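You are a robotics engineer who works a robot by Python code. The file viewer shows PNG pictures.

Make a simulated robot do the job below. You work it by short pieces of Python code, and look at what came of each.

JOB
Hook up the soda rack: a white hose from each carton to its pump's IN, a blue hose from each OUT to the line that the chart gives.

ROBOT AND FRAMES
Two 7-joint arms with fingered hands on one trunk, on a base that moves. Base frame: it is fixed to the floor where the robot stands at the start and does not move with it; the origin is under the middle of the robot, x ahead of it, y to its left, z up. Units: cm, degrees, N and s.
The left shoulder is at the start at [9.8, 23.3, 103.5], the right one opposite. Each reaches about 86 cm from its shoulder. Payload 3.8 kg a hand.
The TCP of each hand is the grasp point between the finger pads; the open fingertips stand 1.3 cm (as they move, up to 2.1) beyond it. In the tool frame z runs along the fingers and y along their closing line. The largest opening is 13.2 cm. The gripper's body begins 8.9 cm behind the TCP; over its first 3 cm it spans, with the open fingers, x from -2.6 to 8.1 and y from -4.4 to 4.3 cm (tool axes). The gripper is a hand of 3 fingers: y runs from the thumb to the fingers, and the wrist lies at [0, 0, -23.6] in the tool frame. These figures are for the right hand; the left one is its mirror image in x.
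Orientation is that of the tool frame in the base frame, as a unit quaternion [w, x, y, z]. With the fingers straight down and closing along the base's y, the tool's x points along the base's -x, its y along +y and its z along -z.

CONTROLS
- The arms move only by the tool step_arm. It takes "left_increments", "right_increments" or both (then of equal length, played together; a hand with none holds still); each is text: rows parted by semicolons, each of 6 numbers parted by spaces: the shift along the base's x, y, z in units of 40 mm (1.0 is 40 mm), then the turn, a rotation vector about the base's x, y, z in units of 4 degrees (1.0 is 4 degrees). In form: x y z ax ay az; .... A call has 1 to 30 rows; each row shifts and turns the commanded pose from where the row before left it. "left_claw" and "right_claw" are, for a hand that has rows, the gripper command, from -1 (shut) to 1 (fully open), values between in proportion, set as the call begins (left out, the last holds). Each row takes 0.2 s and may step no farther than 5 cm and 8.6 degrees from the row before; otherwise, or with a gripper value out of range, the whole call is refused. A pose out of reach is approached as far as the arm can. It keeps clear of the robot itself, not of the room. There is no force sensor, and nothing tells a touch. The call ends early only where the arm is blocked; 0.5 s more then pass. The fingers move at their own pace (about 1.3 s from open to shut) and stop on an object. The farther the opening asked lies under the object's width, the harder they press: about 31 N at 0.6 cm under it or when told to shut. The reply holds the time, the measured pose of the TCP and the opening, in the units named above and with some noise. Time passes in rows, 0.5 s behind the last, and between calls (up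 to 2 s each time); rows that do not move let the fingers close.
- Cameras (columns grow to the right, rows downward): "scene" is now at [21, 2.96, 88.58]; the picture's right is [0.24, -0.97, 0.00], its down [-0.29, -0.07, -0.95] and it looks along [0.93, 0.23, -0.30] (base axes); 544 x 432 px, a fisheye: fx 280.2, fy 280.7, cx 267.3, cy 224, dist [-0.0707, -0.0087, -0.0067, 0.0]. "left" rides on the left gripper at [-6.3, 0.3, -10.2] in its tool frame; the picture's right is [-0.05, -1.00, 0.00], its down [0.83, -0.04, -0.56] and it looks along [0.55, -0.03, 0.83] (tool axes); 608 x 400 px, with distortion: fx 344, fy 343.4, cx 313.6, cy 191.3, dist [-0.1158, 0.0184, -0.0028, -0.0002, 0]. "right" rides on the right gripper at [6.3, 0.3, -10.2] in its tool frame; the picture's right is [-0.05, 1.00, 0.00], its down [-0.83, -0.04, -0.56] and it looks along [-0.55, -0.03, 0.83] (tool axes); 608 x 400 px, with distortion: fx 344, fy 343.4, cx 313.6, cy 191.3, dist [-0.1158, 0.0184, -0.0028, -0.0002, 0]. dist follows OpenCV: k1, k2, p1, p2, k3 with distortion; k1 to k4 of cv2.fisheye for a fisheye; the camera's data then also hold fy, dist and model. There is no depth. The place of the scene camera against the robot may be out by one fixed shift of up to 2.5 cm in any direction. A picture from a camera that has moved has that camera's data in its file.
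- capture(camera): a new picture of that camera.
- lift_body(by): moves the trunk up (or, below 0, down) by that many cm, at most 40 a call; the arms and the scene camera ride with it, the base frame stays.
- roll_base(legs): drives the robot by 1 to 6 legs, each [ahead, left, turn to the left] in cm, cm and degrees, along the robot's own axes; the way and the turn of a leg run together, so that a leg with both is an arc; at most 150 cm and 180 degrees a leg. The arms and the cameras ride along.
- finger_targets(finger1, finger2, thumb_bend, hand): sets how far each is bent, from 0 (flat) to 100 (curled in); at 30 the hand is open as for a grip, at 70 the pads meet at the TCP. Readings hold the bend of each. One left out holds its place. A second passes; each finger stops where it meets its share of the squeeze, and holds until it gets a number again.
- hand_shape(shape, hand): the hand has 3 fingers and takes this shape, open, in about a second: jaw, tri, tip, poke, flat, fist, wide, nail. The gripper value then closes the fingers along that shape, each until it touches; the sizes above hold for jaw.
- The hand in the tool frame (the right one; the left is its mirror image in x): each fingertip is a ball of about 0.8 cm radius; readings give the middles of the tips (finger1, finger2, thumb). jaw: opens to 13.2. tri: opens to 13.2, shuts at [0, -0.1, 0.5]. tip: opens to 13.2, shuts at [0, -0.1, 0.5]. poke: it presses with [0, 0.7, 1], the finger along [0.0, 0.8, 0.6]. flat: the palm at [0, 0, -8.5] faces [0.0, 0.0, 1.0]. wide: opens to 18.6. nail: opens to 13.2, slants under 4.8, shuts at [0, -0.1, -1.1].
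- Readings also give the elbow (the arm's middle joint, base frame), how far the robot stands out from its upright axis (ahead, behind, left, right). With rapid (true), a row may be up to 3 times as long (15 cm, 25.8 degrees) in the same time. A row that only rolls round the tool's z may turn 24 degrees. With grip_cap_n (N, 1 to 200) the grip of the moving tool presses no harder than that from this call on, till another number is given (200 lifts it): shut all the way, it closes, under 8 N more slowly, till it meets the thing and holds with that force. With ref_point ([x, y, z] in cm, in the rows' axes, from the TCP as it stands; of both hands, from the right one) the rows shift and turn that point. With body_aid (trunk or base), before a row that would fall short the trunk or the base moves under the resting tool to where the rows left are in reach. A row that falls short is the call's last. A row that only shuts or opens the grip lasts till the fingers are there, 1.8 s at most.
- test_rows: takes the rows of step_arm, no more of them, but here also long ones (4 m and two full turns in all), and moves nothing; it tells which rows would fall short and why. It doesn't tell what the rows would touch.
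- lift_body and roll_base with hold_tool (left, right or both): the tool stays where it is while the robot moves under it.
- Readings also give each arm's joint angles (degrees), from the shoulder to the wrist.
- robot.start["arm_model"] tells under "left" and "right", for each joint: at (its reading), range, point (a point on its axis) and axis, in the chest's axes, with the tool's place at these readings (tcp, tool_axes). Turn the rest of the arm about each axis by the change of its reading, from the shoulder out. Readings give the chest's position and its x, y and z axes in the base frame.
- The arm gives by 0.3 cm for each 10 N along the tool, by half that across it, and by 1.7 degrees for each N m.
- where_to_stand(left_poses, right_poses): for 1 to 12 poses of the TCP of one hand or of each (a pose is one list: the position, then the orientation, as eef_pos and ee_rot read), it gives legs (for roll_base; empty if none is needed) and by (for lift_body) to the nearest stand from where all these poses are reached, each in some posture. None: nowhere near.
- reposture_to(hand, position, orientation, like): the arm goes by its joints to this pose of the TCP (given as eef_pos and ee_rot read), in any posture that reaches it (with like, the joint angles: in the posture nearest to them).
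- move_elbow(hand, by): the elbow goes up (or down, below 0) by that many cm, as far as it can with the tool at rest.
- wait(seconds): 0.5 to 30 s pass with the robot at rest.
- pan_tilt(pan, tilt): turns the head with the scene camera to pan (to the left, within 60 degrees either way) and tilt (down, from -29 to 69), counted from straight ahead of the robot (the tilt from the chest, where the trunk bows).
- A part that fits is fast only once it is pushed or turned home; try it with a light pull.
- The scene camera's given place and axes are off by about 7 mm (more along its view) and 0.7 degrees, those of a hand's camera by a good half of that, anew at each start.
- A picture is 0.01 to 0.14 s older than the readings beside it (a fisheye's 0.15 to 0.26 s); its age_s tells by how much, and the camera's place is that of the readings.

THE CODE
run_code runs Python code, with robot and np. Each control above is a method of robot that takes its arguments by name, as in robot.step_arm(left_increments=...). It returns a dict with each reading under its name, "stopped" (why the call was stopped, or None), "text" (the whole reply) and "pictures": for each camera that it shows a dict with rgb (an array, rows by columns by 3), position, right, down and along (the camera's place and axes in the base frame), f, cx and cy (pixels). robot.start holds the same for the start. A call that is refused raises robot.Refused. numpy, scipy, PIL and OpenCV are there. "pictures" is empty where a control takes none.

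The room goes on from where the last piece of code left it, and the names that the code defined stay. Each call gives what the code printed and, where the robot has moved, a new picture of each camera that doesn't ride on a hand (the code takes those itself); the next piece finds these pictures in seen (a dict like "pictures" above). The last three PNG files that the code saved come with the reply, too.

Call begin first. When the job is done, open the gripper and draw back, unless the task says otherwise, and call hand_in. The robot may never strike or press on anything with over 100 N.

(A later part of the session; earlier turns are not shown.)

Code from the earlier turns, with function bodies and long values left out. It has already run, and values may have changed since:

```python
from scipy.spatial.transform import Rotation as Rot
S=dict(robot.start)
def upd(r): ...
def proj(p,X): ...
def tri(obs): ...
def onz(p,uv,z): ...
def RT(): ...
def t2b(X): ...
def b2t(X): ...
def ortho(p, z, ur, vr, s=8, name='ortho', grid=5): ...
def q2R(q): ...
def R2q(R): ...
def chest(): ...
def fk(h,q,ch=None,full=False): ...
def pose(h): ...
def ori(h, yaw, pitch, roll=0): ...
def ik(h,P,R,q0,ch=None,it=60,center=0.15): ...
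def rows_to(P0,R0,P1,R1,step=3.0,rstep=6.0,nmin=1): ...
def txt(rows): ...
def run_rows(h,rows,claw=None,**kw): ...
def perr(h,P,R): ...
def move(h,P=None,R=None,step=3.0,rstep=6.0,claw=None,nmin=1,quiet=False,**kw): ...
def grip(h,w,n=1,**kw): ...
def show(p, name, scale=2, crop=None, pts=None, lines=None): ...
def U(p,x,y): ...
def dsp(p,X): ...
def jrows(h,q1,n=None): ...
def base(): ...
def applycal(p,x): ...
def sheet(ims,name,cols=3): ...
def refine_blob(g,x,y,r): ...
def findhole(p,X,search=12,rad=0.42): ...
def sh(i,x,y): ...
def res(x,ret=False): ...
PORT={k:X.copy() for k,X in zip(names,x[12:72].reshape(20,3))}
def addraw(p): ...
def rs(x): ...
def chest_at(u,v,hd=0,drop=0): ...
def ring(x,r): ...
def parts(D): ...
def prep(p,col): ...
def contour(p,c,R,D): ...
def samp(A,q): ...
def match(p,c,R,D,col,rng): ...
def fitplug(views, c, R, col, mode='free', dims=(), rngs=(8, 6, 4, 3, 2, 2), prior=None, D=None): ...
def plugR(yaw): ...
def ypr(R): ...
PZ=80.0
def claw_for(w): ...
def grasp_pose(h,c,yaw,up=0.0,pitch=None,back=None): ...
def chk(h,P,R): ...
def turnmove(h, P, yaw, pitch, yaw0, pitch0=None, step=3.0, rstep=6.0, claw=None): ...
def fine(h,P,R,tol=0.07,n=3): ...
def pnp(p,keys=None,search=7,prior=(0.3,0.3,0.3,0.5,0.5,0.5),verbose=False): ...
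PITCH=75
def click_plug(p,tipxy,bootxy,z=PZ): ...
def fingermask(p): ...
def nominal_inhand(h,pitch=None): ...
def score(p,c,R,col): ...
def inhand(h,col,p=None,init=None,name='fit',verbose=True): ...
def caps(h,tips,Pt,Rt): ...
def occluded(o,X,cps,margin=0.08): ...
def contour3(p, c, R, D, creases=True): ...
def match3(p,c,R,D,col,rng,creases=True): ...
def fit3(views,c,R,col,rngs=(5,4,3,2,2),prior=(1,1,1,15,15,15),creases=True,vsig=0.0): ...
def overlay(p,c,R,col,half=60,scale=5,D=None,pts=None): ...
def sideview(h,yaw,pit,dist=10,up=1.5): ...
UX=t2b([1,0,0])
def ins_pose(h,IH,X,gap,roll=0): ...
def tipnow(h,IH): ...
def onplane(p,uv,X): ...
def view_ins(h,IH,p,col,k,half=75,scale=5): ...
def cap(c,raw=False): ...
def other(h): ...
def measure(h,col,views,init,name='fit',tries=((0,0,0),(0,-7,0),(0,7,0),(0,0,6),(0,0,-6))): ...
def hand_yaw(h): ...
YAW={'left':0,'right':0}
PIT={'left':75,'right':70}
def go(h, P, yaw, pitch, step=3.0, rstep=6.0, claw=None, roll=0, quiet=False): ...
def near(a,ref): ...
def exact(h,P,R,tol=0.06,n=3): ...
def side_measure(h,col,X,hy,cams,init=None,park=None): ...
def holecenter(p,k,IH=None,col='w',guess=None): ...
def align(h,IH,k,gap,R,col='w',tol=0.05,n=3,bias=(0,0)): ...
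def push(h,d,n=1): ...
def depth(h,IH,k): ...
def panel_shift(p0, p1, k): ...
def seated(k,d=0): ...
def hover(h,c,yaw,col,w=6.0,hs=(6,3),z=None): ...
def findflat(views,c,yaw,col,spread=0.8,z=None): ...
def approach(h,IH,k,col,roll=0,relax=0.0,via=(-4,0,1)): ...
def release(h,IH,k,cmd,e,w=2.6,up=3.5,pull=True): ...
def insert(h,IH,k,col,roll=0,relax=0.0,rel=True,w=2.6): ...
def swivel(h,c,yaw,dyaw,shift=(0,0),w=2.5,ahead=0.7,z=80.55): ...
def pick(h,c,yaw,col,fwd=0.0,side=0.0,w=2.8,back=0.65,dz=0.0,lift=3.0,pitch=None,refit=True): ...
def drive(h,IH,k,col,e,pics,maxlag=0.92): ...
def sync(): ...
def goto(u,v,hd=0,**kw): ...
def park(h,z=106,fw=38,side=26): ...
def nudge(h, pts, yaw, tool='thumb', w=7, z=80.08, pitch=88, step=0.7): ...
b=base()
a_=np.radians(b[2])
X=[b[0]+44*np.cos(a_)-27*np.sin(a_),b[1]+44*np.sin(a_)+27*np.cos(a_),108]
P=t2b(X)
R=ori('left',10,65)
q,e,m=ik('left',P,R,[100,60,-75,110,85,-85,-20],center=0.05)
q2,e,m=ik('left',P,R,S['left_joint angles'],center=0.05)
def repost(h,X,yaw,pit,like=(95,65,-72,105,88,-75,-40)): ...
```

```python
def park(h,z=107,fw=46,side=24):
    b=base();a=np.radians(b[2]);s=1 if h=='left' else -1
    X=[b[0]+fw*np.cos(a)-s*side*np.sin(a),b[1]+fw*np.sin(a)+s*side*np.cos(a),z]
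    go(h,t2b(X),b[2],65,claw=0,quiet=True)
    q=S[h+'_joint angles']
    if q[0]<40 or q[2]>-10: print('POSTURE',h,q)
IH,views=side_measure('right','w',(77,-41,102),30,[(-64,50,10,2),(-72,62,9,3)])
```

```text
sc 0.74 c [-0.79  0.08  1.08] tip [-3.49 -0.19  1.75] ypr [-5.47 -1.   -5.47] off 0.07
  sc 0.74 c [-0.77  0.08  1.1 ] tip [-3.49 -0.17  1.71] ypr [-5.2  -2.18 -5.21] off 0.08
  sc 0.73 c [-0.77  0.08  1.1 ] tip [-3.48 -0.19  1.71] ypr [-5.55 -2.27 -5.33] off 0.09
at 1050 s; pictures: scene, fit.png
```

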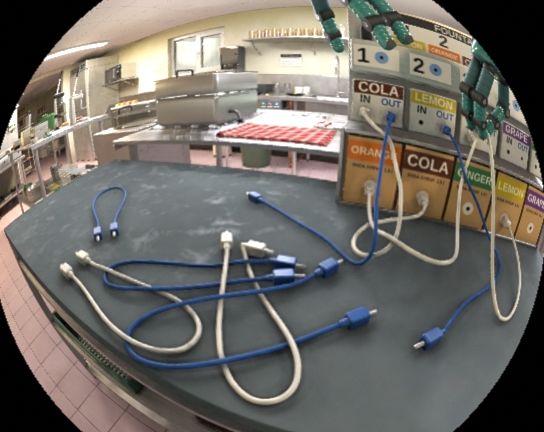

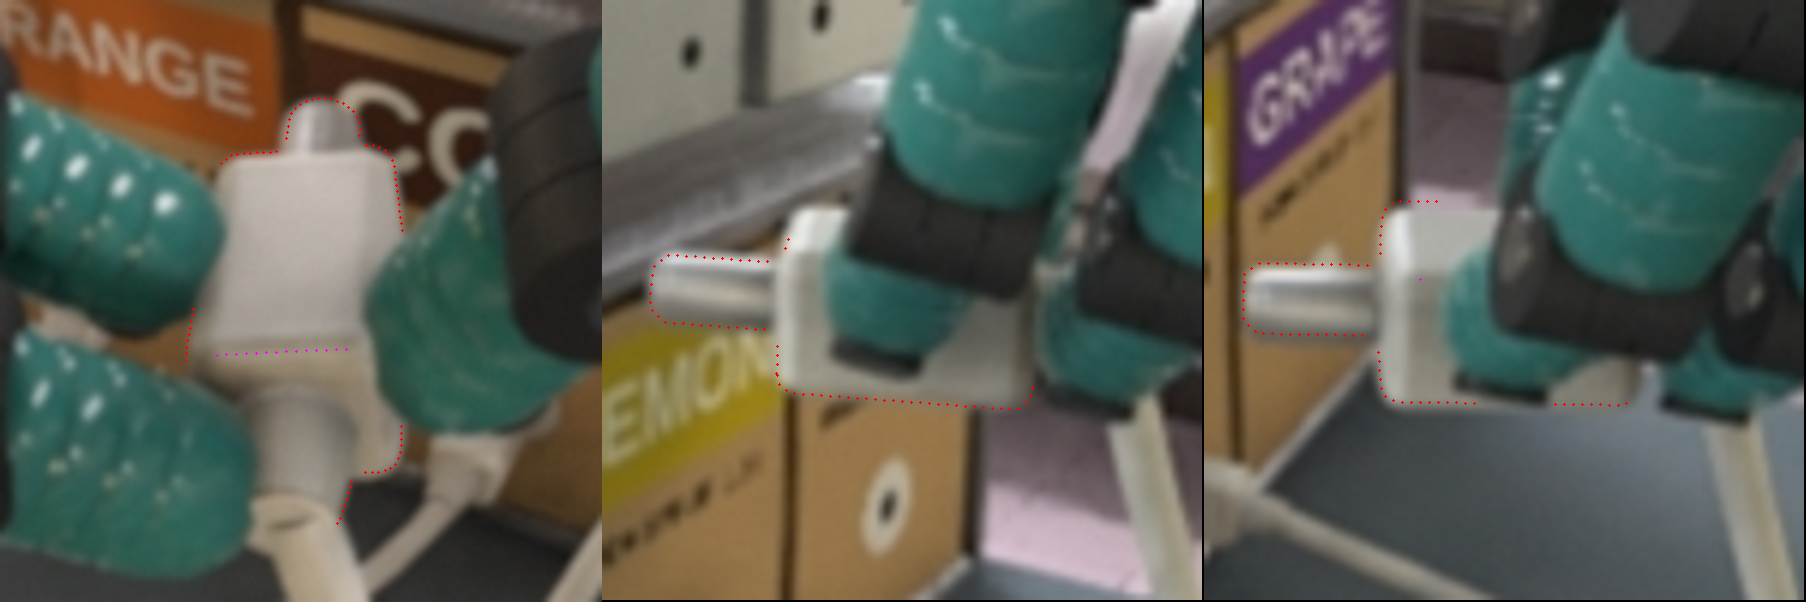

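```python
park('left')
go('right',t2b([80,-35,103]),10,PITCH,step=1.2,quiet=True)
goto(19.3,-24,22,hold_tool='right')
P,R=ins_pose('right',IH,PORT['I2'],1.3,0);print(b2t(P),chk('right',P,R),chk('right',P+3.3*UX,R))
ok,cmd,e=insert('right',IH,'I2','w',w=2.4);print(ok,cmd,e)
```

```text
base [ 19.64 -24.35  21.7 ] None
[ 89.48 -34.47  99.29] (array([ 90.,  65., -75.,  71.,  88., -78., -46.]), 0.0, 37) (array([ 91.,  59., -75.,  58.,  88., -79., -54.]), 0.0, 36)
  gap 1.41  dv -0.03 dz 0.26 | hole off [ 0.03 -0.11] r 0.45 con 91 n 34
  gap 1.28  dv -0.05 dz -0.08 | hole off [-0.   -0.07] r 0.45 con 89 n 45
  gap 0.64  dv 0.06 dz -0.01 | hole off [-0.   -0.03] r 0.45 con 86 n 27
  gap 0.65  dv 0.05 dz 0.01 | hole off [ 0.   -0.03] r 0.45 con 87 n 27
  cmd 0.10 [ 0.18 -0.03 -0.02]
  cmd 0.50 [ 0.49 -0.   -0.04]
  cmd 0.80 [ 0.69  0.03 -0.12]
  cmd 1.10 [ 0.84 -0.05 -0.06]
  cmd 1.40 [ 0.91  0.02 -0.1 ]
  cmd 1.70 [ 1.09 -0.    0.  ]
  cmd 2.00 [ 1.46  0.02 -0.06]
  cmd 2.30 [ 1.47  0.1  -0.09]
  after light pull [1.44 0.04 0.05]
True 2.3 [ 1.47  0.1  -0.09]
at 1071 s; pictures: scene, ins.png
```

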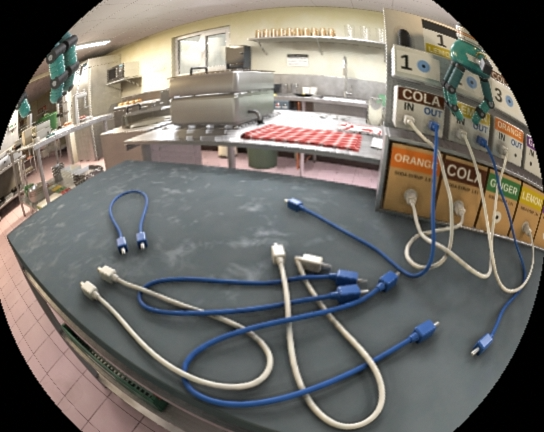

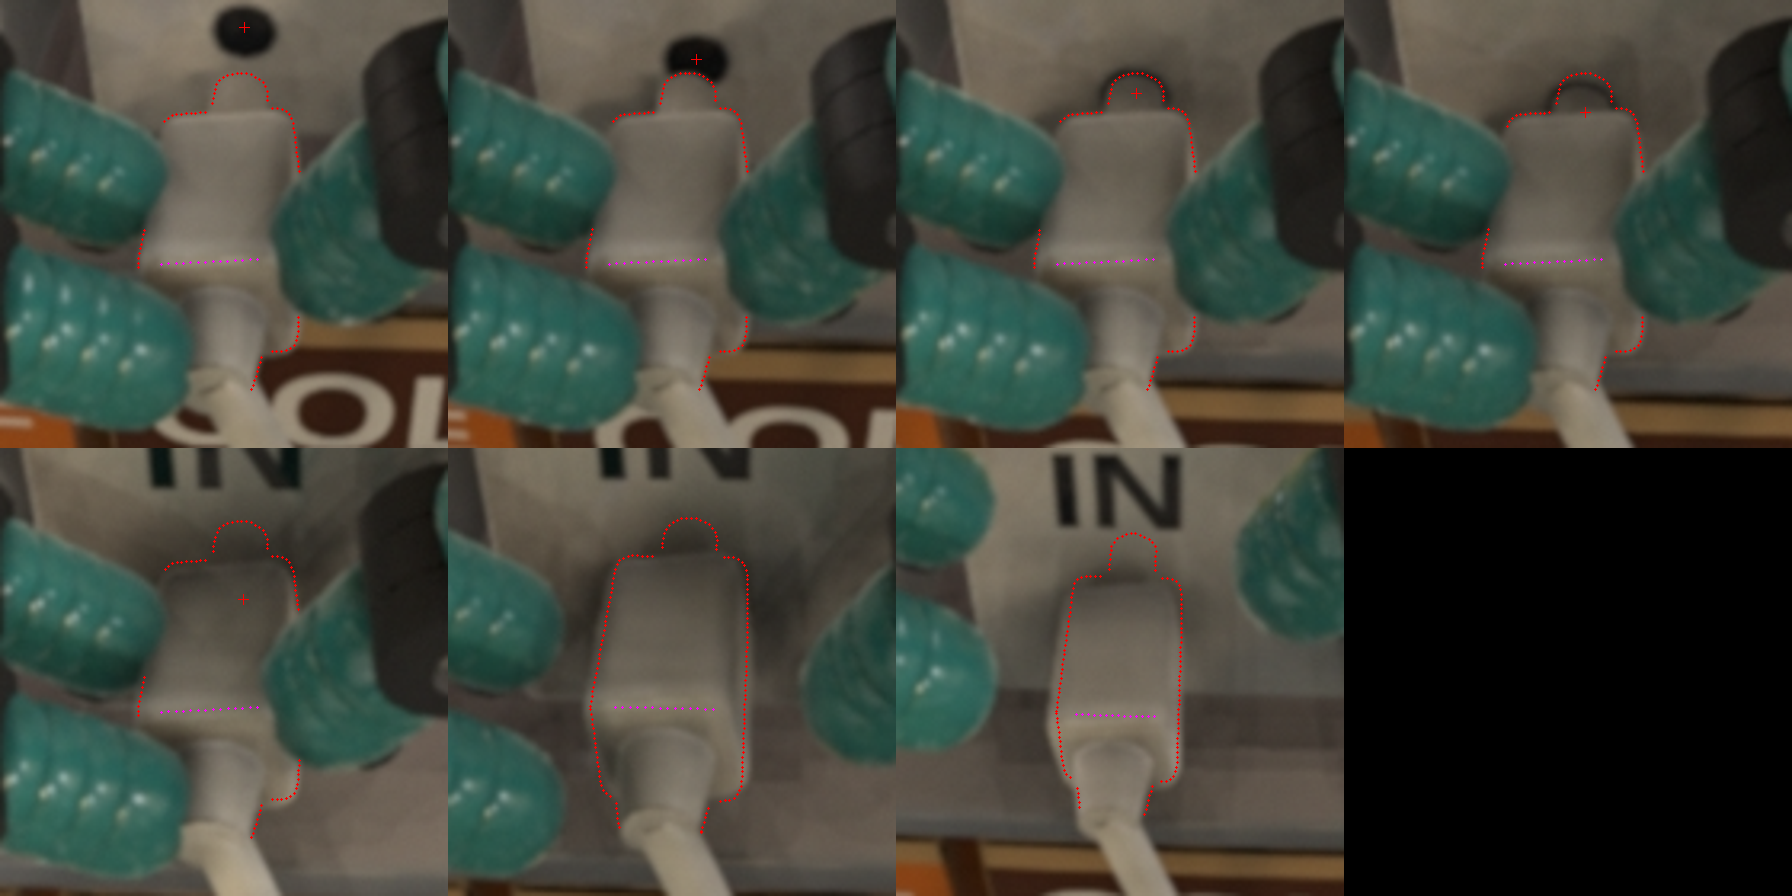

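```python
go('right',t2b([76,-36,110]),0,PITCH,step=2,quiet=True)
park('right');goto(14,-45,0)
upd(robot.pan_tilt(pan=0,tilt=25));p=cap('scene');show(p,'s',3,(80,40,480,400));ortho(p,79.8,(47,95),(-80,5),14,'o')
```

```text
base [ 13.92 -44.84   0.1 ] None
at 1079 s; pictures: scene, s.png, o.png
```

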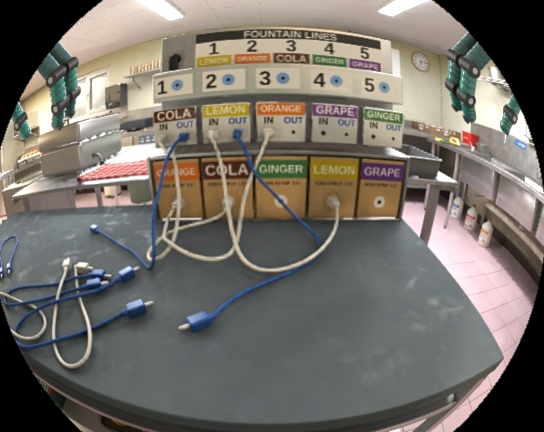

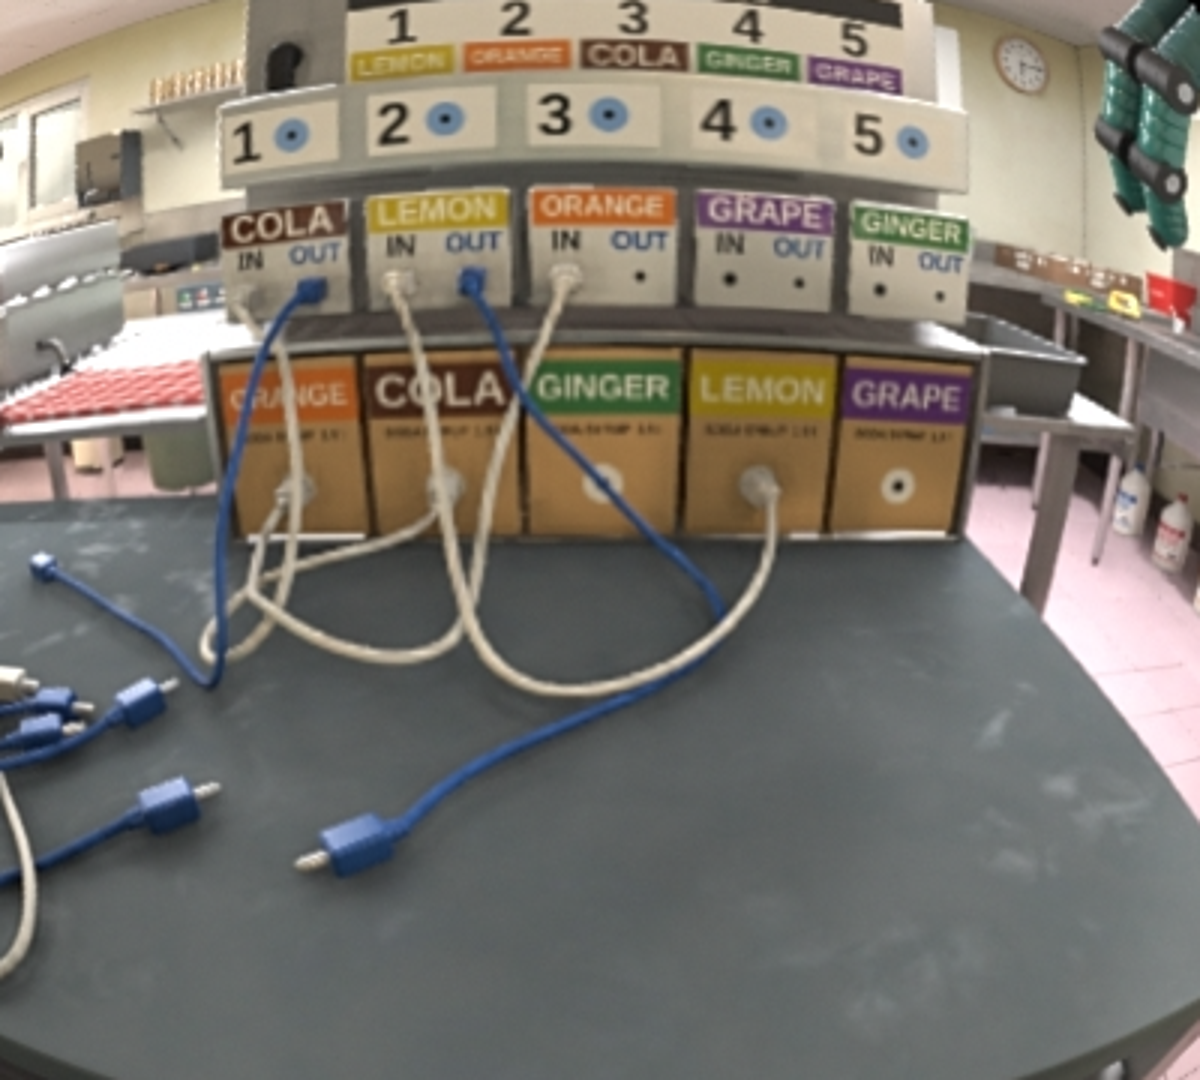

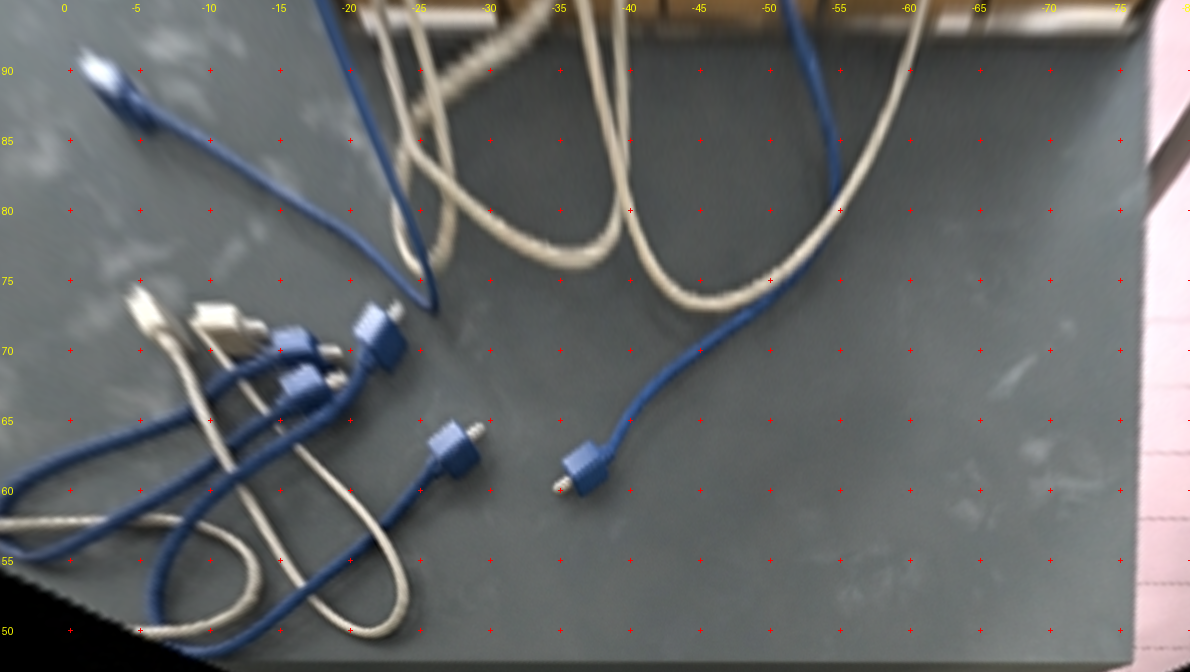

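```python
def chkb(h,P,R,st,q0=None):
    b=base();Rz=Rot.from_euler('z',b[2]-st[2],degrees=True).as_matrix()
    P2=t2b([b[0],b[1],0])+Rz@(np.array(P)-t2b([st[0],st[1],0]))
    q,e,m=ik(h,P2,Rz@R,q0 or [95,60,-75,70,88,-80,-50],center=0.05);return np.round(q),round(float(e),2),round(float(m))
IHL=(np.array([0.7,0.08,1.06]),ori('left',0,PITCH).T@plugR(6.5))
P,R=ins_pose('left',IHL,PORT['L1'],-2.0,0)
for hd in(-22,-30,-38,-45):
    for v in(-30,-38,-46): print(hd,v,chkb('left',P,R,(19.3,v,hd)))
c=t2b([61.7,-36.8,PZ]);yaw=124
for up in (6,3,0): print(chk('left',*grasp_pose('left',c,yaw,up)))
```

```text
-22 -30 (array([105.,  43., -75.,  30.,  88., -89., -66.]), 0.0, 26)
-22 -38 (array([102.,  57., -76.,  43.,  91., -88., -66.]), 0.0, 27)
-22 -46 (array([100.,  66., -75.,  46.,  92., -88., -72.]), 0.0, 27)
-30 -30 (array([102.,  63., -77.,  52.,  91., -89., -55.]), 0.0, 26)
-30 -38 (array([ 99.,  73., -76.,  59.,  92., -88., -59.]), 0.0, 27)
-30 -46 (array([ 95.,  82., -74.,  60.,  94., -88., -67.]), 0.0, 27)
-38 -30 (array([ 99.,  78., -77.,  65.,  92., -89., -50.]), 0.0, 26)
-38 -38 (array([ 95.,  88., -75.,  69.,  93., -88., -56.]), 0.0, 27)
-38 -46 (array([ 90.,  97., -73.,  69.,  96., -87., -64.]), 0.0, 28)
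-45 -30 (array([ 95.,  91., -75.,  73.,  93., -89., -47.]), 0.0, 26)
-45 -38 (array([ 89., 101., -73.,  76.,  95., -87., -54.]), 0.0, 28)
-45 -46 (array([ 84., 109., -72.,  75., 100., -84., -64.]), 0.0, 31)
(array([ 92.,  28., -85.,  70.,  92., -91.,  95.]), 0.0, 24)
(array([ 88.,  26., -85.,  68.,  89., -90.,  94.]), 0.0, 25)
(array([ 85.,  24., -84.,  65.,  86., -89.,  93.]), 0.0, 26)
at 1079 s; pictures: none, as the robot has not moved
```

```python
go('left',t2b([60,-36,98]),60,PITCH,quiet=True)
c,Rp,yaw=hover('left',c,yaw,'b');print(b2t(c),yaw)
```

```text
view [ 61.79 -36.65  80.  ] [125.95   0.08   0.17] sc 0.85
  view [ 61.8  -36.59  80.  ] [125.67   0.11   0.1 ] sc 0.88
q [88.2, 25.7, -84.1, 67.5, 88.5, -90.5, 93.9]
[ 61.79 -36.62  80.  ] 125.80819893563691
at 1086 s; pictures: scene, fit.png
```

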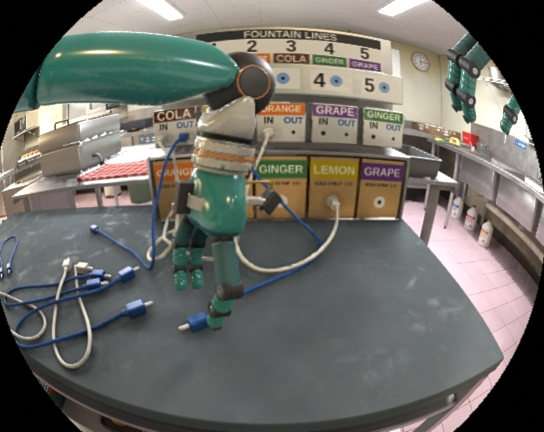

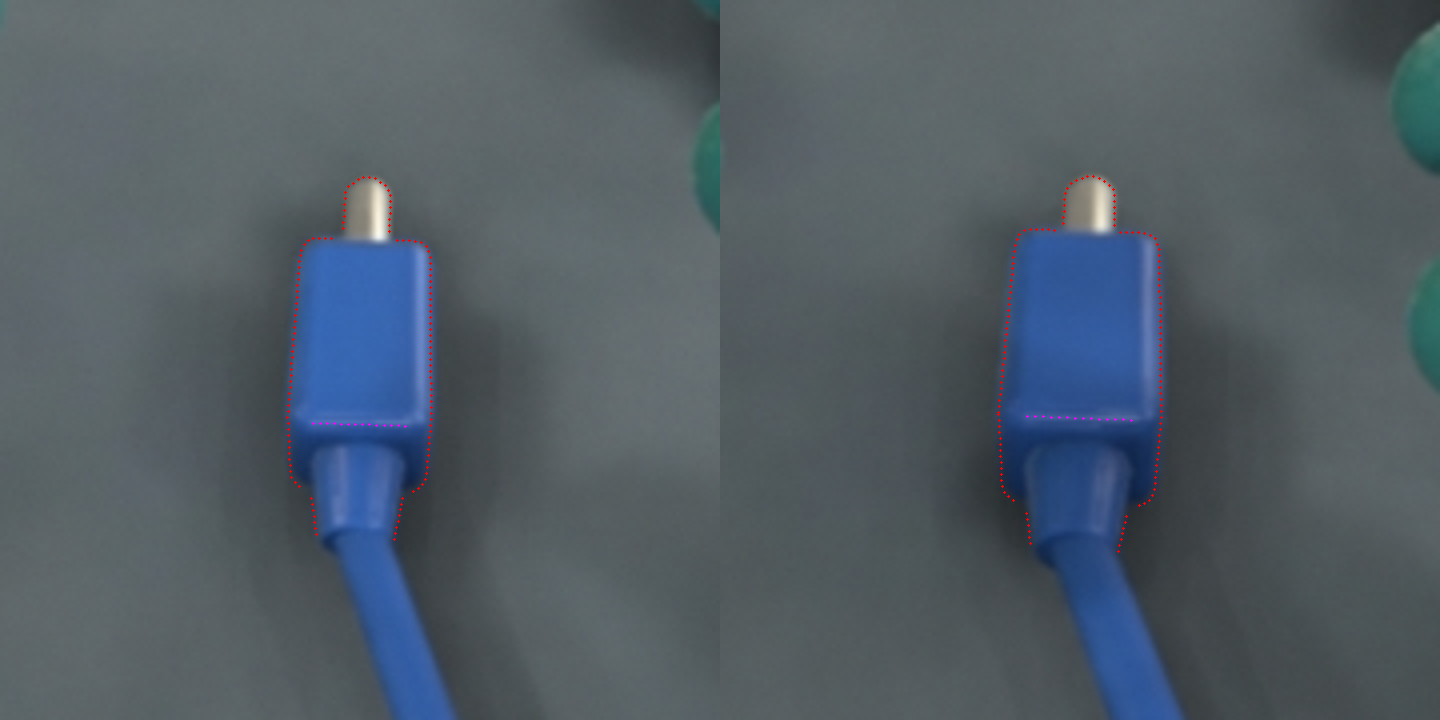

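```python
vs=pick('left',c,yaw,'b')
assert 1.0<S['left_gripper_width']<1.4
go('left',t2b([63,-37,90]),80,PITCH,step=1.2,quiet=True)
go('left',t2b([68,-36,98]),20,PITCH,step=1.2,quiet=True)
p=cap('scene');show(p,'s',3,(80,40,480,400))
```

```text
view [ 61.91 -36.75  80.06] [125.93   0.35   0.41] sc 0.77
  correction (fwd,left,up) [-0.01  0.03 -0.15] yaw 0.1
  view [ 61.79 -36.65  80.03] [125.92   0.52   0.47] sc 0.82
  correction (fwd,left,up) [-0.01  0.06 -0.07] yaw -0.0
closed [[-1.24, 1.18, 0.44], [1.15, 1.38, 0.49], [-0.01, -1.23, 0.31]] 1.16
at 1097 s; pictures: scene, pick.png, s.png
```

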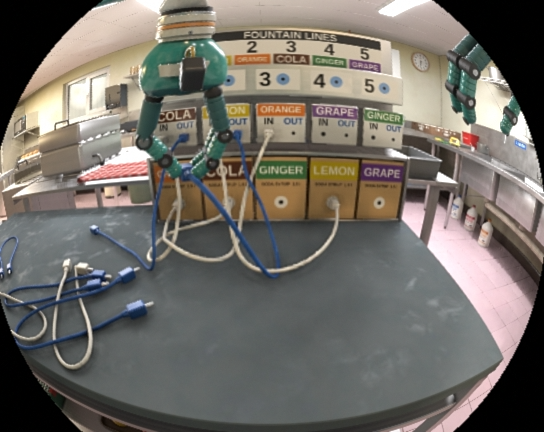

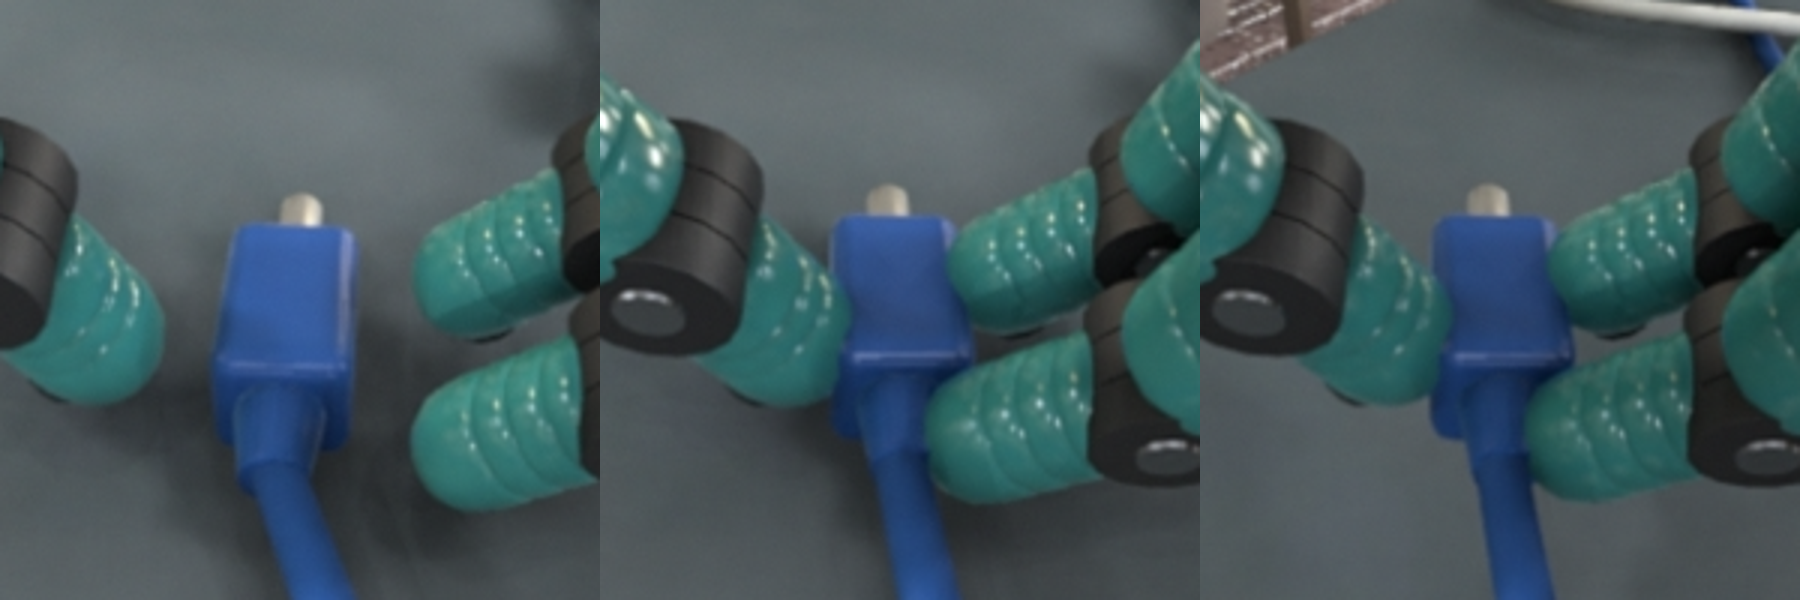

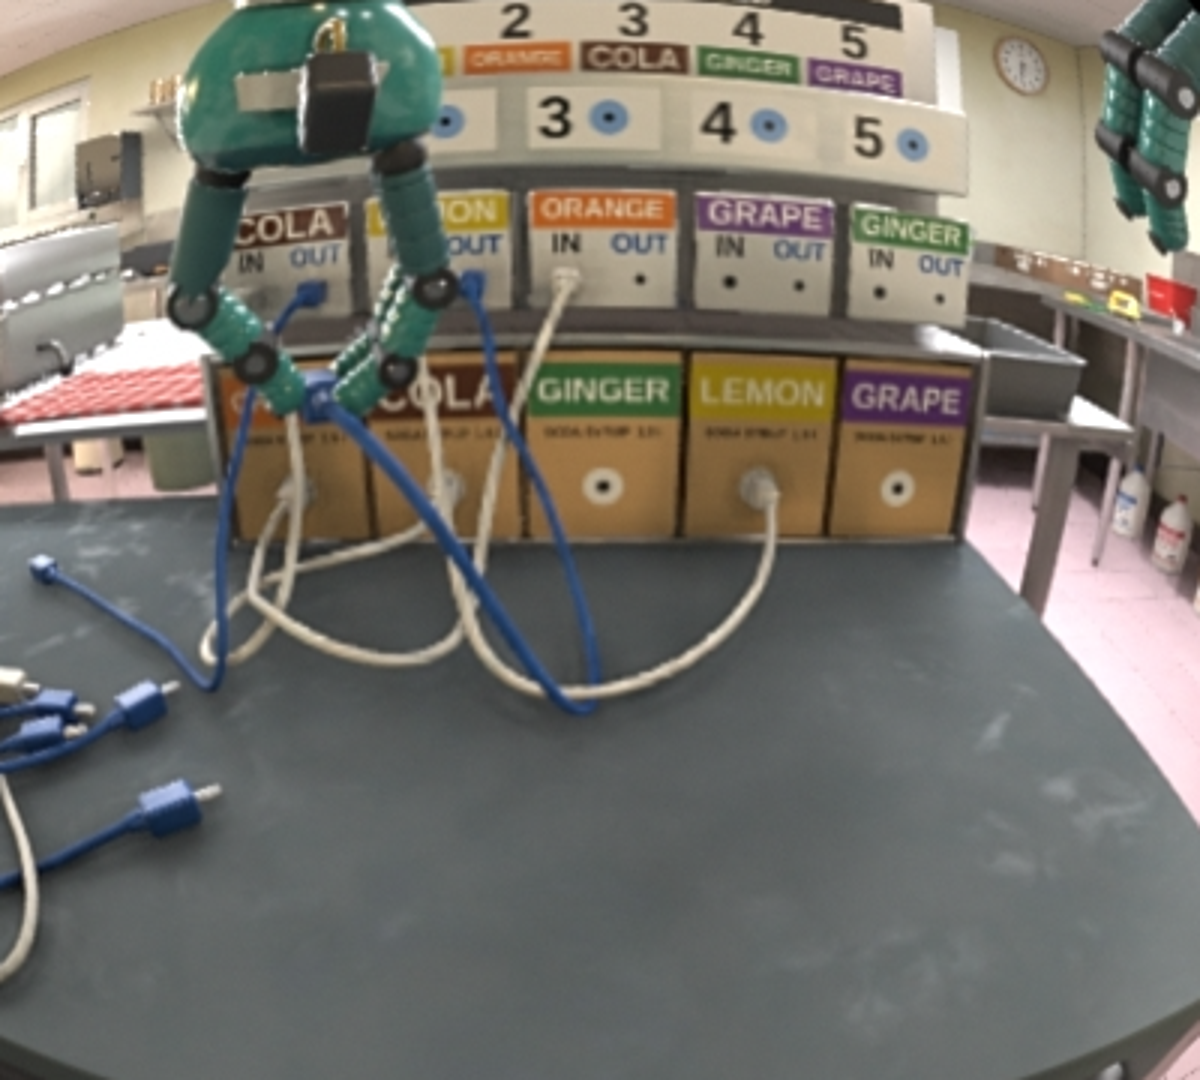

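```python
go('left',t2b([72,-28,98]),0,PITCH,step=1.0,quiet=True);p1=cap('scene')
go('left',t2b([76,-23,101]),-15,PITCH,step=1.0,quiet=True);p2=cap('scene')
go('left',t2b([78,-24,106]),-25,PITCH,step=1.0,quiet=True);p3=cap('scene')
sheet([show(q,None,2.4,(110,60,380,310)) for q in (p1,p2,p3)],'s',3)
```

```text
at 1103 s; pictures: scene, s.png
```

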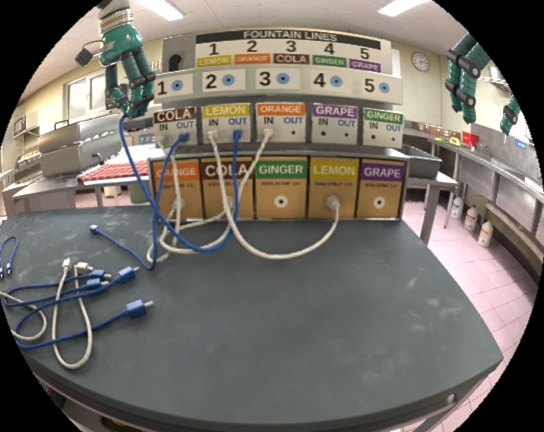

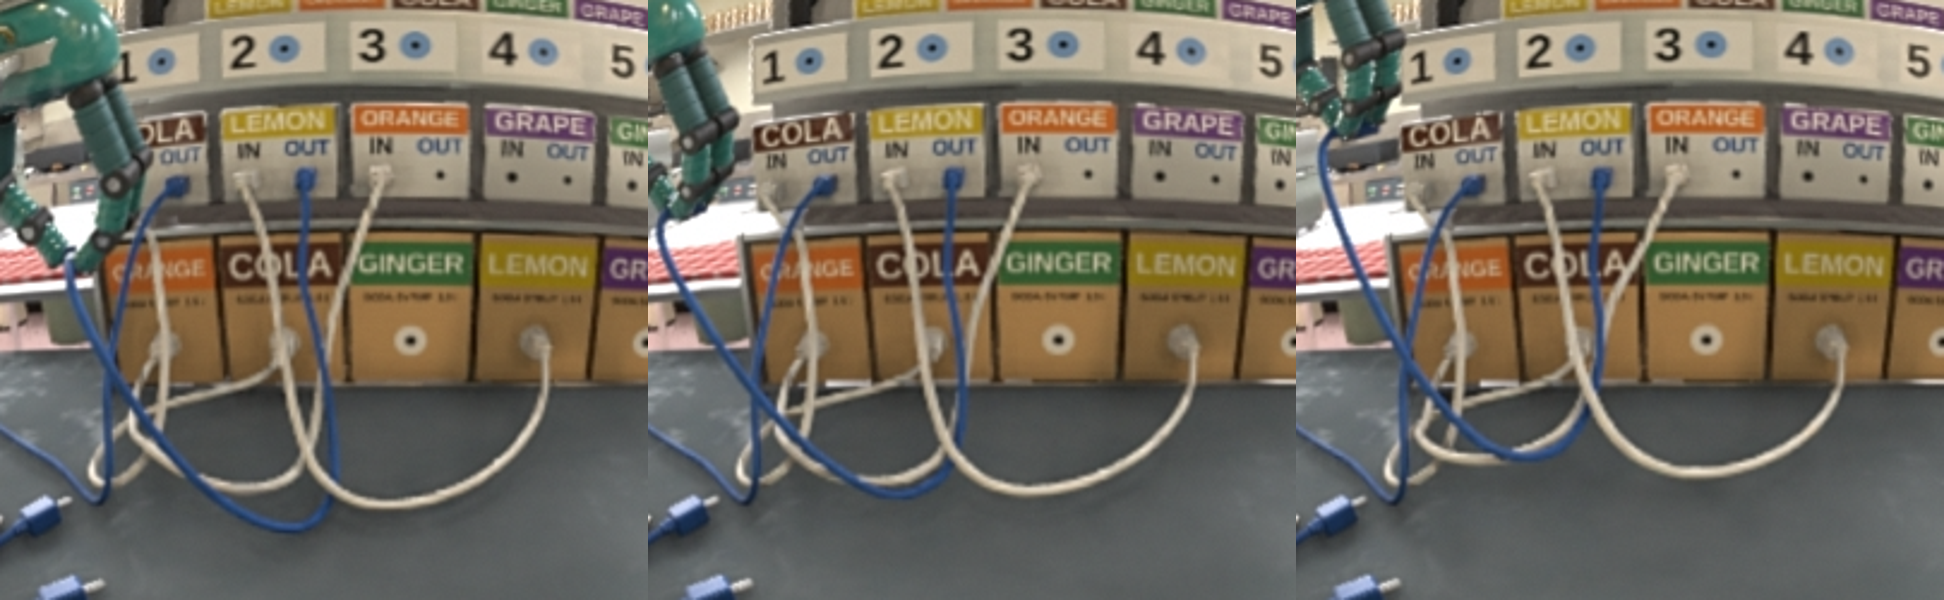

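```python
goto(19.3,-31,-22,hold_tool='left');print(base(),b2t(pose('left')[0]))
assert abs(base()[2]+22)<2
IH,views=side_measure('left','b',(78,-24,106),-30,[(64,50,10,2),(72,62,9,3)])
```

```text
base [ 18.7  -31.25 -22.1 ] None
[ 18.7  -31.25 -22.1 ] [ 78.03 -24.11 106.1 ]
  sc 0.74 c [0.7  0.02 0.98] tip [ 3.4  -0.36  1.62] ypr [ 7.73 -1.72  3.24] off 0.06
  sc 0.74 c [0.7  0.01 0.98] tip [ 3.39 -0.39  1.63] ypr [ 8.22 -1.34  2.99] off 0.07
  sc 0.74 c [0.71 0.   0.97] tip [ 3.39 -0.4   1.66] ypr [ 8.36 -0.69  3.22] off 0.07
at 1119 s; pictures: scene, fit.png
```

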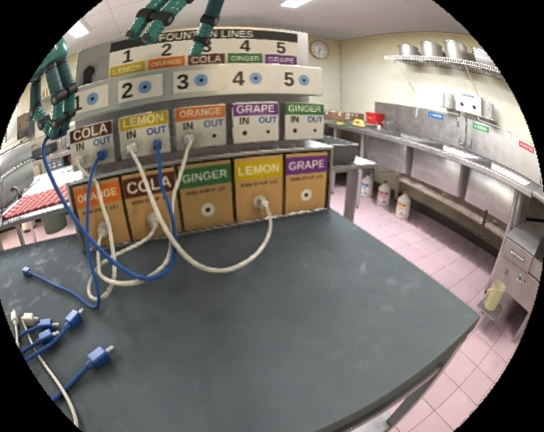

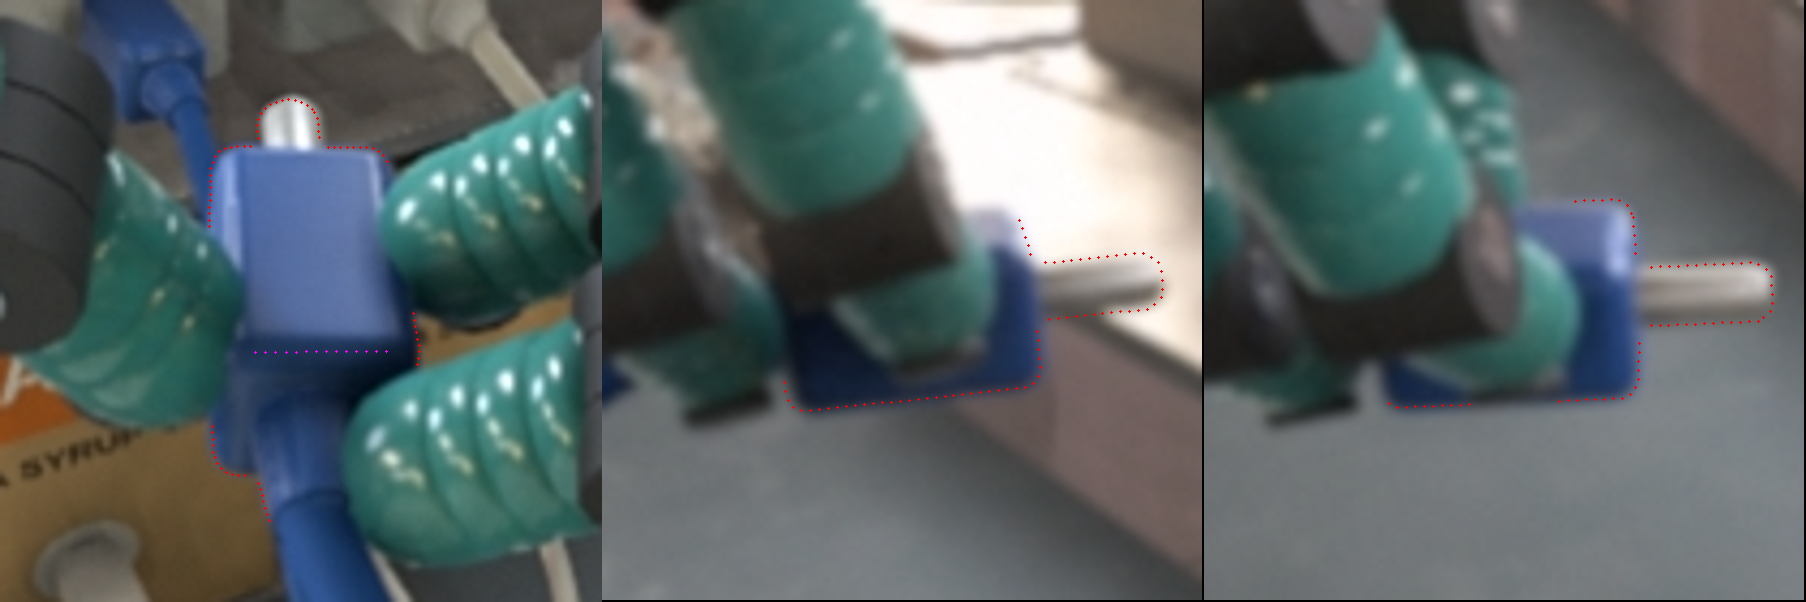

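```python
park('right')
go('left',t2b([82,-26,110]),-10,PITCH,step=1.0,quiet=True)
goto(19.3,-37,-29,hold_tool='left');print(base())
vs=[]
for X,y in [((85,-21,112),-15),((85,-32,112),10),((86,-26,109),0)]:
    go('left',t2b(X),y,PITCH,step=1.2,quiet=True);upd(robot.wait(seconds=0.5));vs.append(cap('left'))
sheet([show(p,None,1.05,pts=[PORT['L1'],PORT['L2']]) for p in vs],'l',3)
```

```text
base [ 19.7 -36.9 -29.2] None
[ 19.7 -36.9 -29.2]
at 1135 s; pictures: scene, l.png
```

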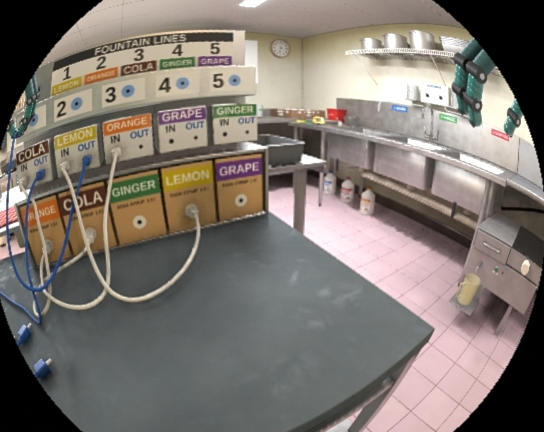

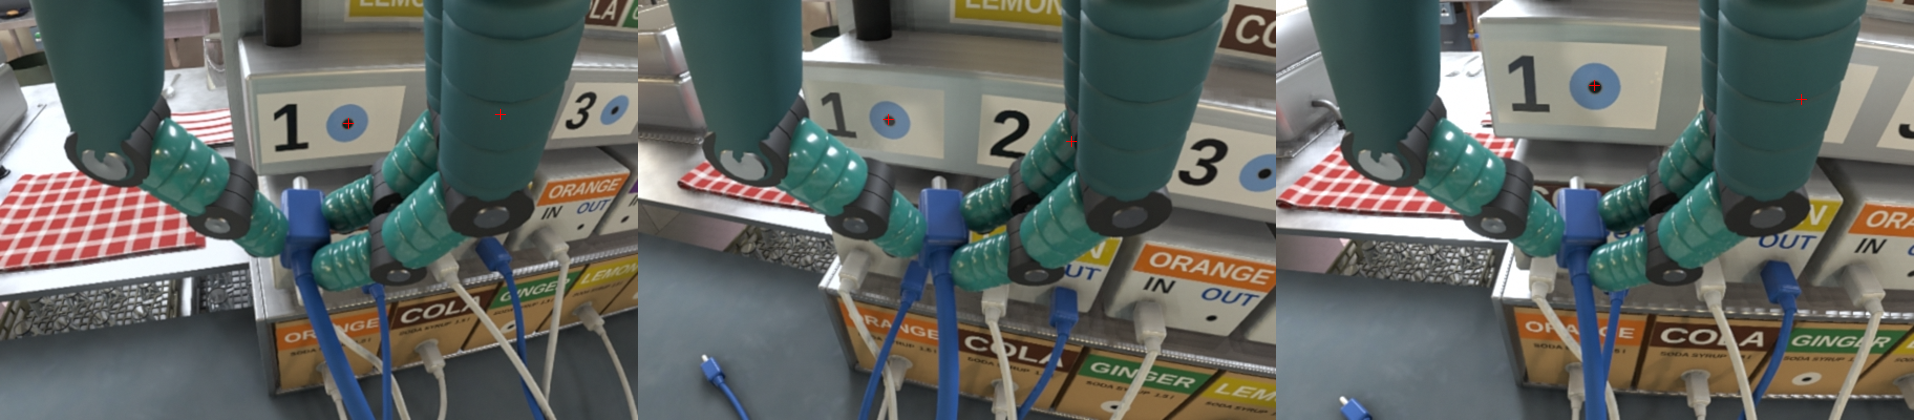

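```python
obs=[]
for p in vs:
    X,rr,con,npt=holecenter(p,'L1',IH,'b');print(b2t(X-PORT['L1']),rr,con,npt);obs.append((p,proj(p,X)[0]))
X,res=tri(obs);print(b2t(X),b2t(PORT['L1']),res)
P,R=ins_pose('left',IH,PORT['L1'],1.3,0);print(b2t(P),chk('left',P,R),chk('left',P+3.3*UX,R))
assert np.linalg.norm(X-PORT['L1'])<0.45
ok,cmd,e=insert('left',IH,'L1','b');print(ok,cmd,e)
```

```text
[-0.    0.04  0.01] 0.3399967664525735 64.98101926317402 45
[-0.   -0.04 -0.06] 0.3445546993468039 42.84183651793237 45
[ 0.   -0.03 -0.06] 0.3400077505419098 74.3182986390357 45
[ 96.24 -26.11 109.91] [ 96.11 -26.11 110.01] [0.6, 0.5, 0.4]
[ 91.12 -25.97 110.81] (array([100.,  75., -77.,  69.,  94., -89., -54.]), 0.0, 26) (array([100.,  69., -77.,  55.,  93., -89., -61.]), 0.0, 26)
  gap 1.36  dv -0.04 dz 0.04 | hole off [0.03 0.05] r 0.34 con 73 n 45
  gap 0.54  dv 0.03 dz -0.05 | hole off [ 0.07 -0.12] r 0.35 con 74 n 28
  cmd 0.10 [ 0.11  0.13 -0.05]
  cmd 0.50 [ 0.31  0.12 -0.04]
  cmd 0.80 [0.66 0.19 0.02]
  cmd 1.10 [0.76 0.07 0.04]
  cmd 1.40 [0.88 0.14 0.04]
  cmd 1.70 [ 1.24  0.05 -0.03]
  cmd 2.00 [ 1.37  0.12 -0.  ]
  cmd 2.30 [ 1.45  0.03 -0.02]
  after light pull [ 1.33  0.07 -0.06]
True 2.3 [ 1.45  0.03 -0.02]
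at 1147 s; pictures: scene, ins.png
```

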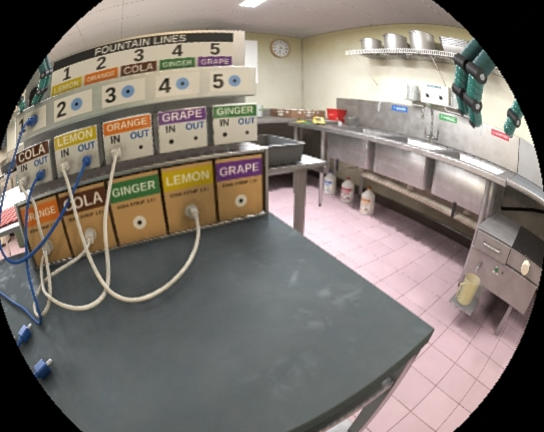

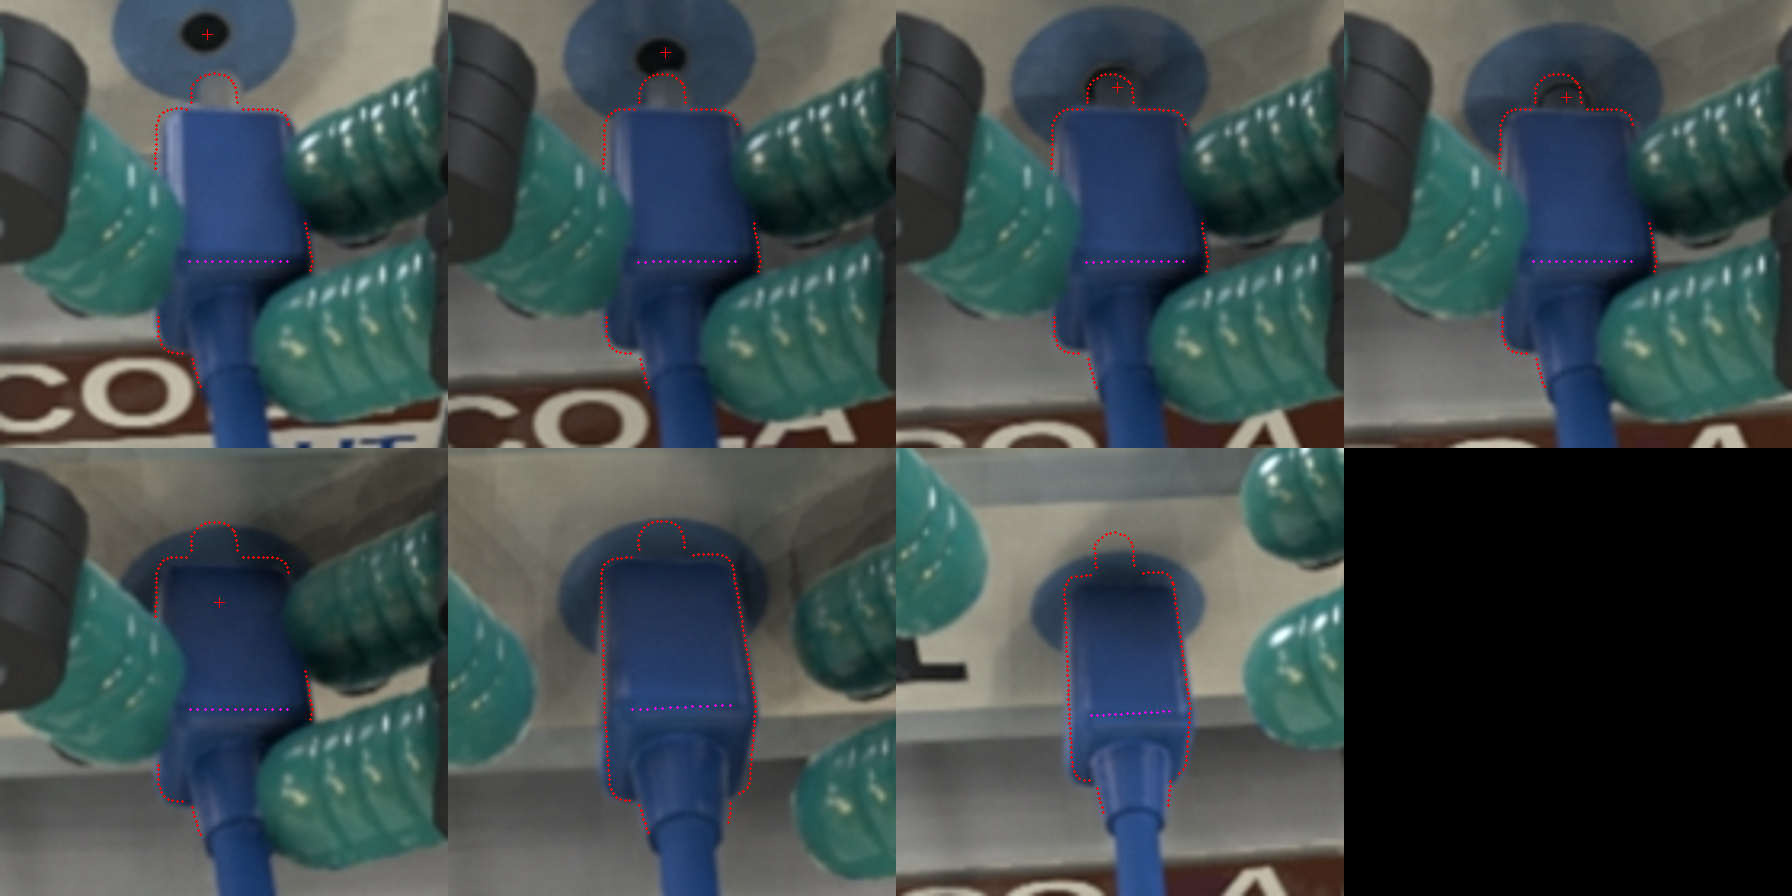

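```python
go('left',t2b([76,-24,118]),-10,68,step=2,quiet=True)
park('left');goto(12,-12,0)
upd(robot.pan_tilt(pan=-10,tilt=28));p=cap('scene')
go('left',t2b([56,-8,93]),0,88,claw=1,quiet=True);upd(robot.hand_shape(shape='wide',hand='left'));pa=cap('left')
go('left',t2b([50,-10,93]),0,88,quiet=True);upd(robot.wait(seconds=0.5));pb=cap('left')
show(pa,'l',2.5);show(pb,'l2',2.5);show(p,'s',2.5)
```

```text
base [ 11.83 -11.66   0.2 ] None
at 1161 s; pictures: scene, l.png, l2.png, s.png
```

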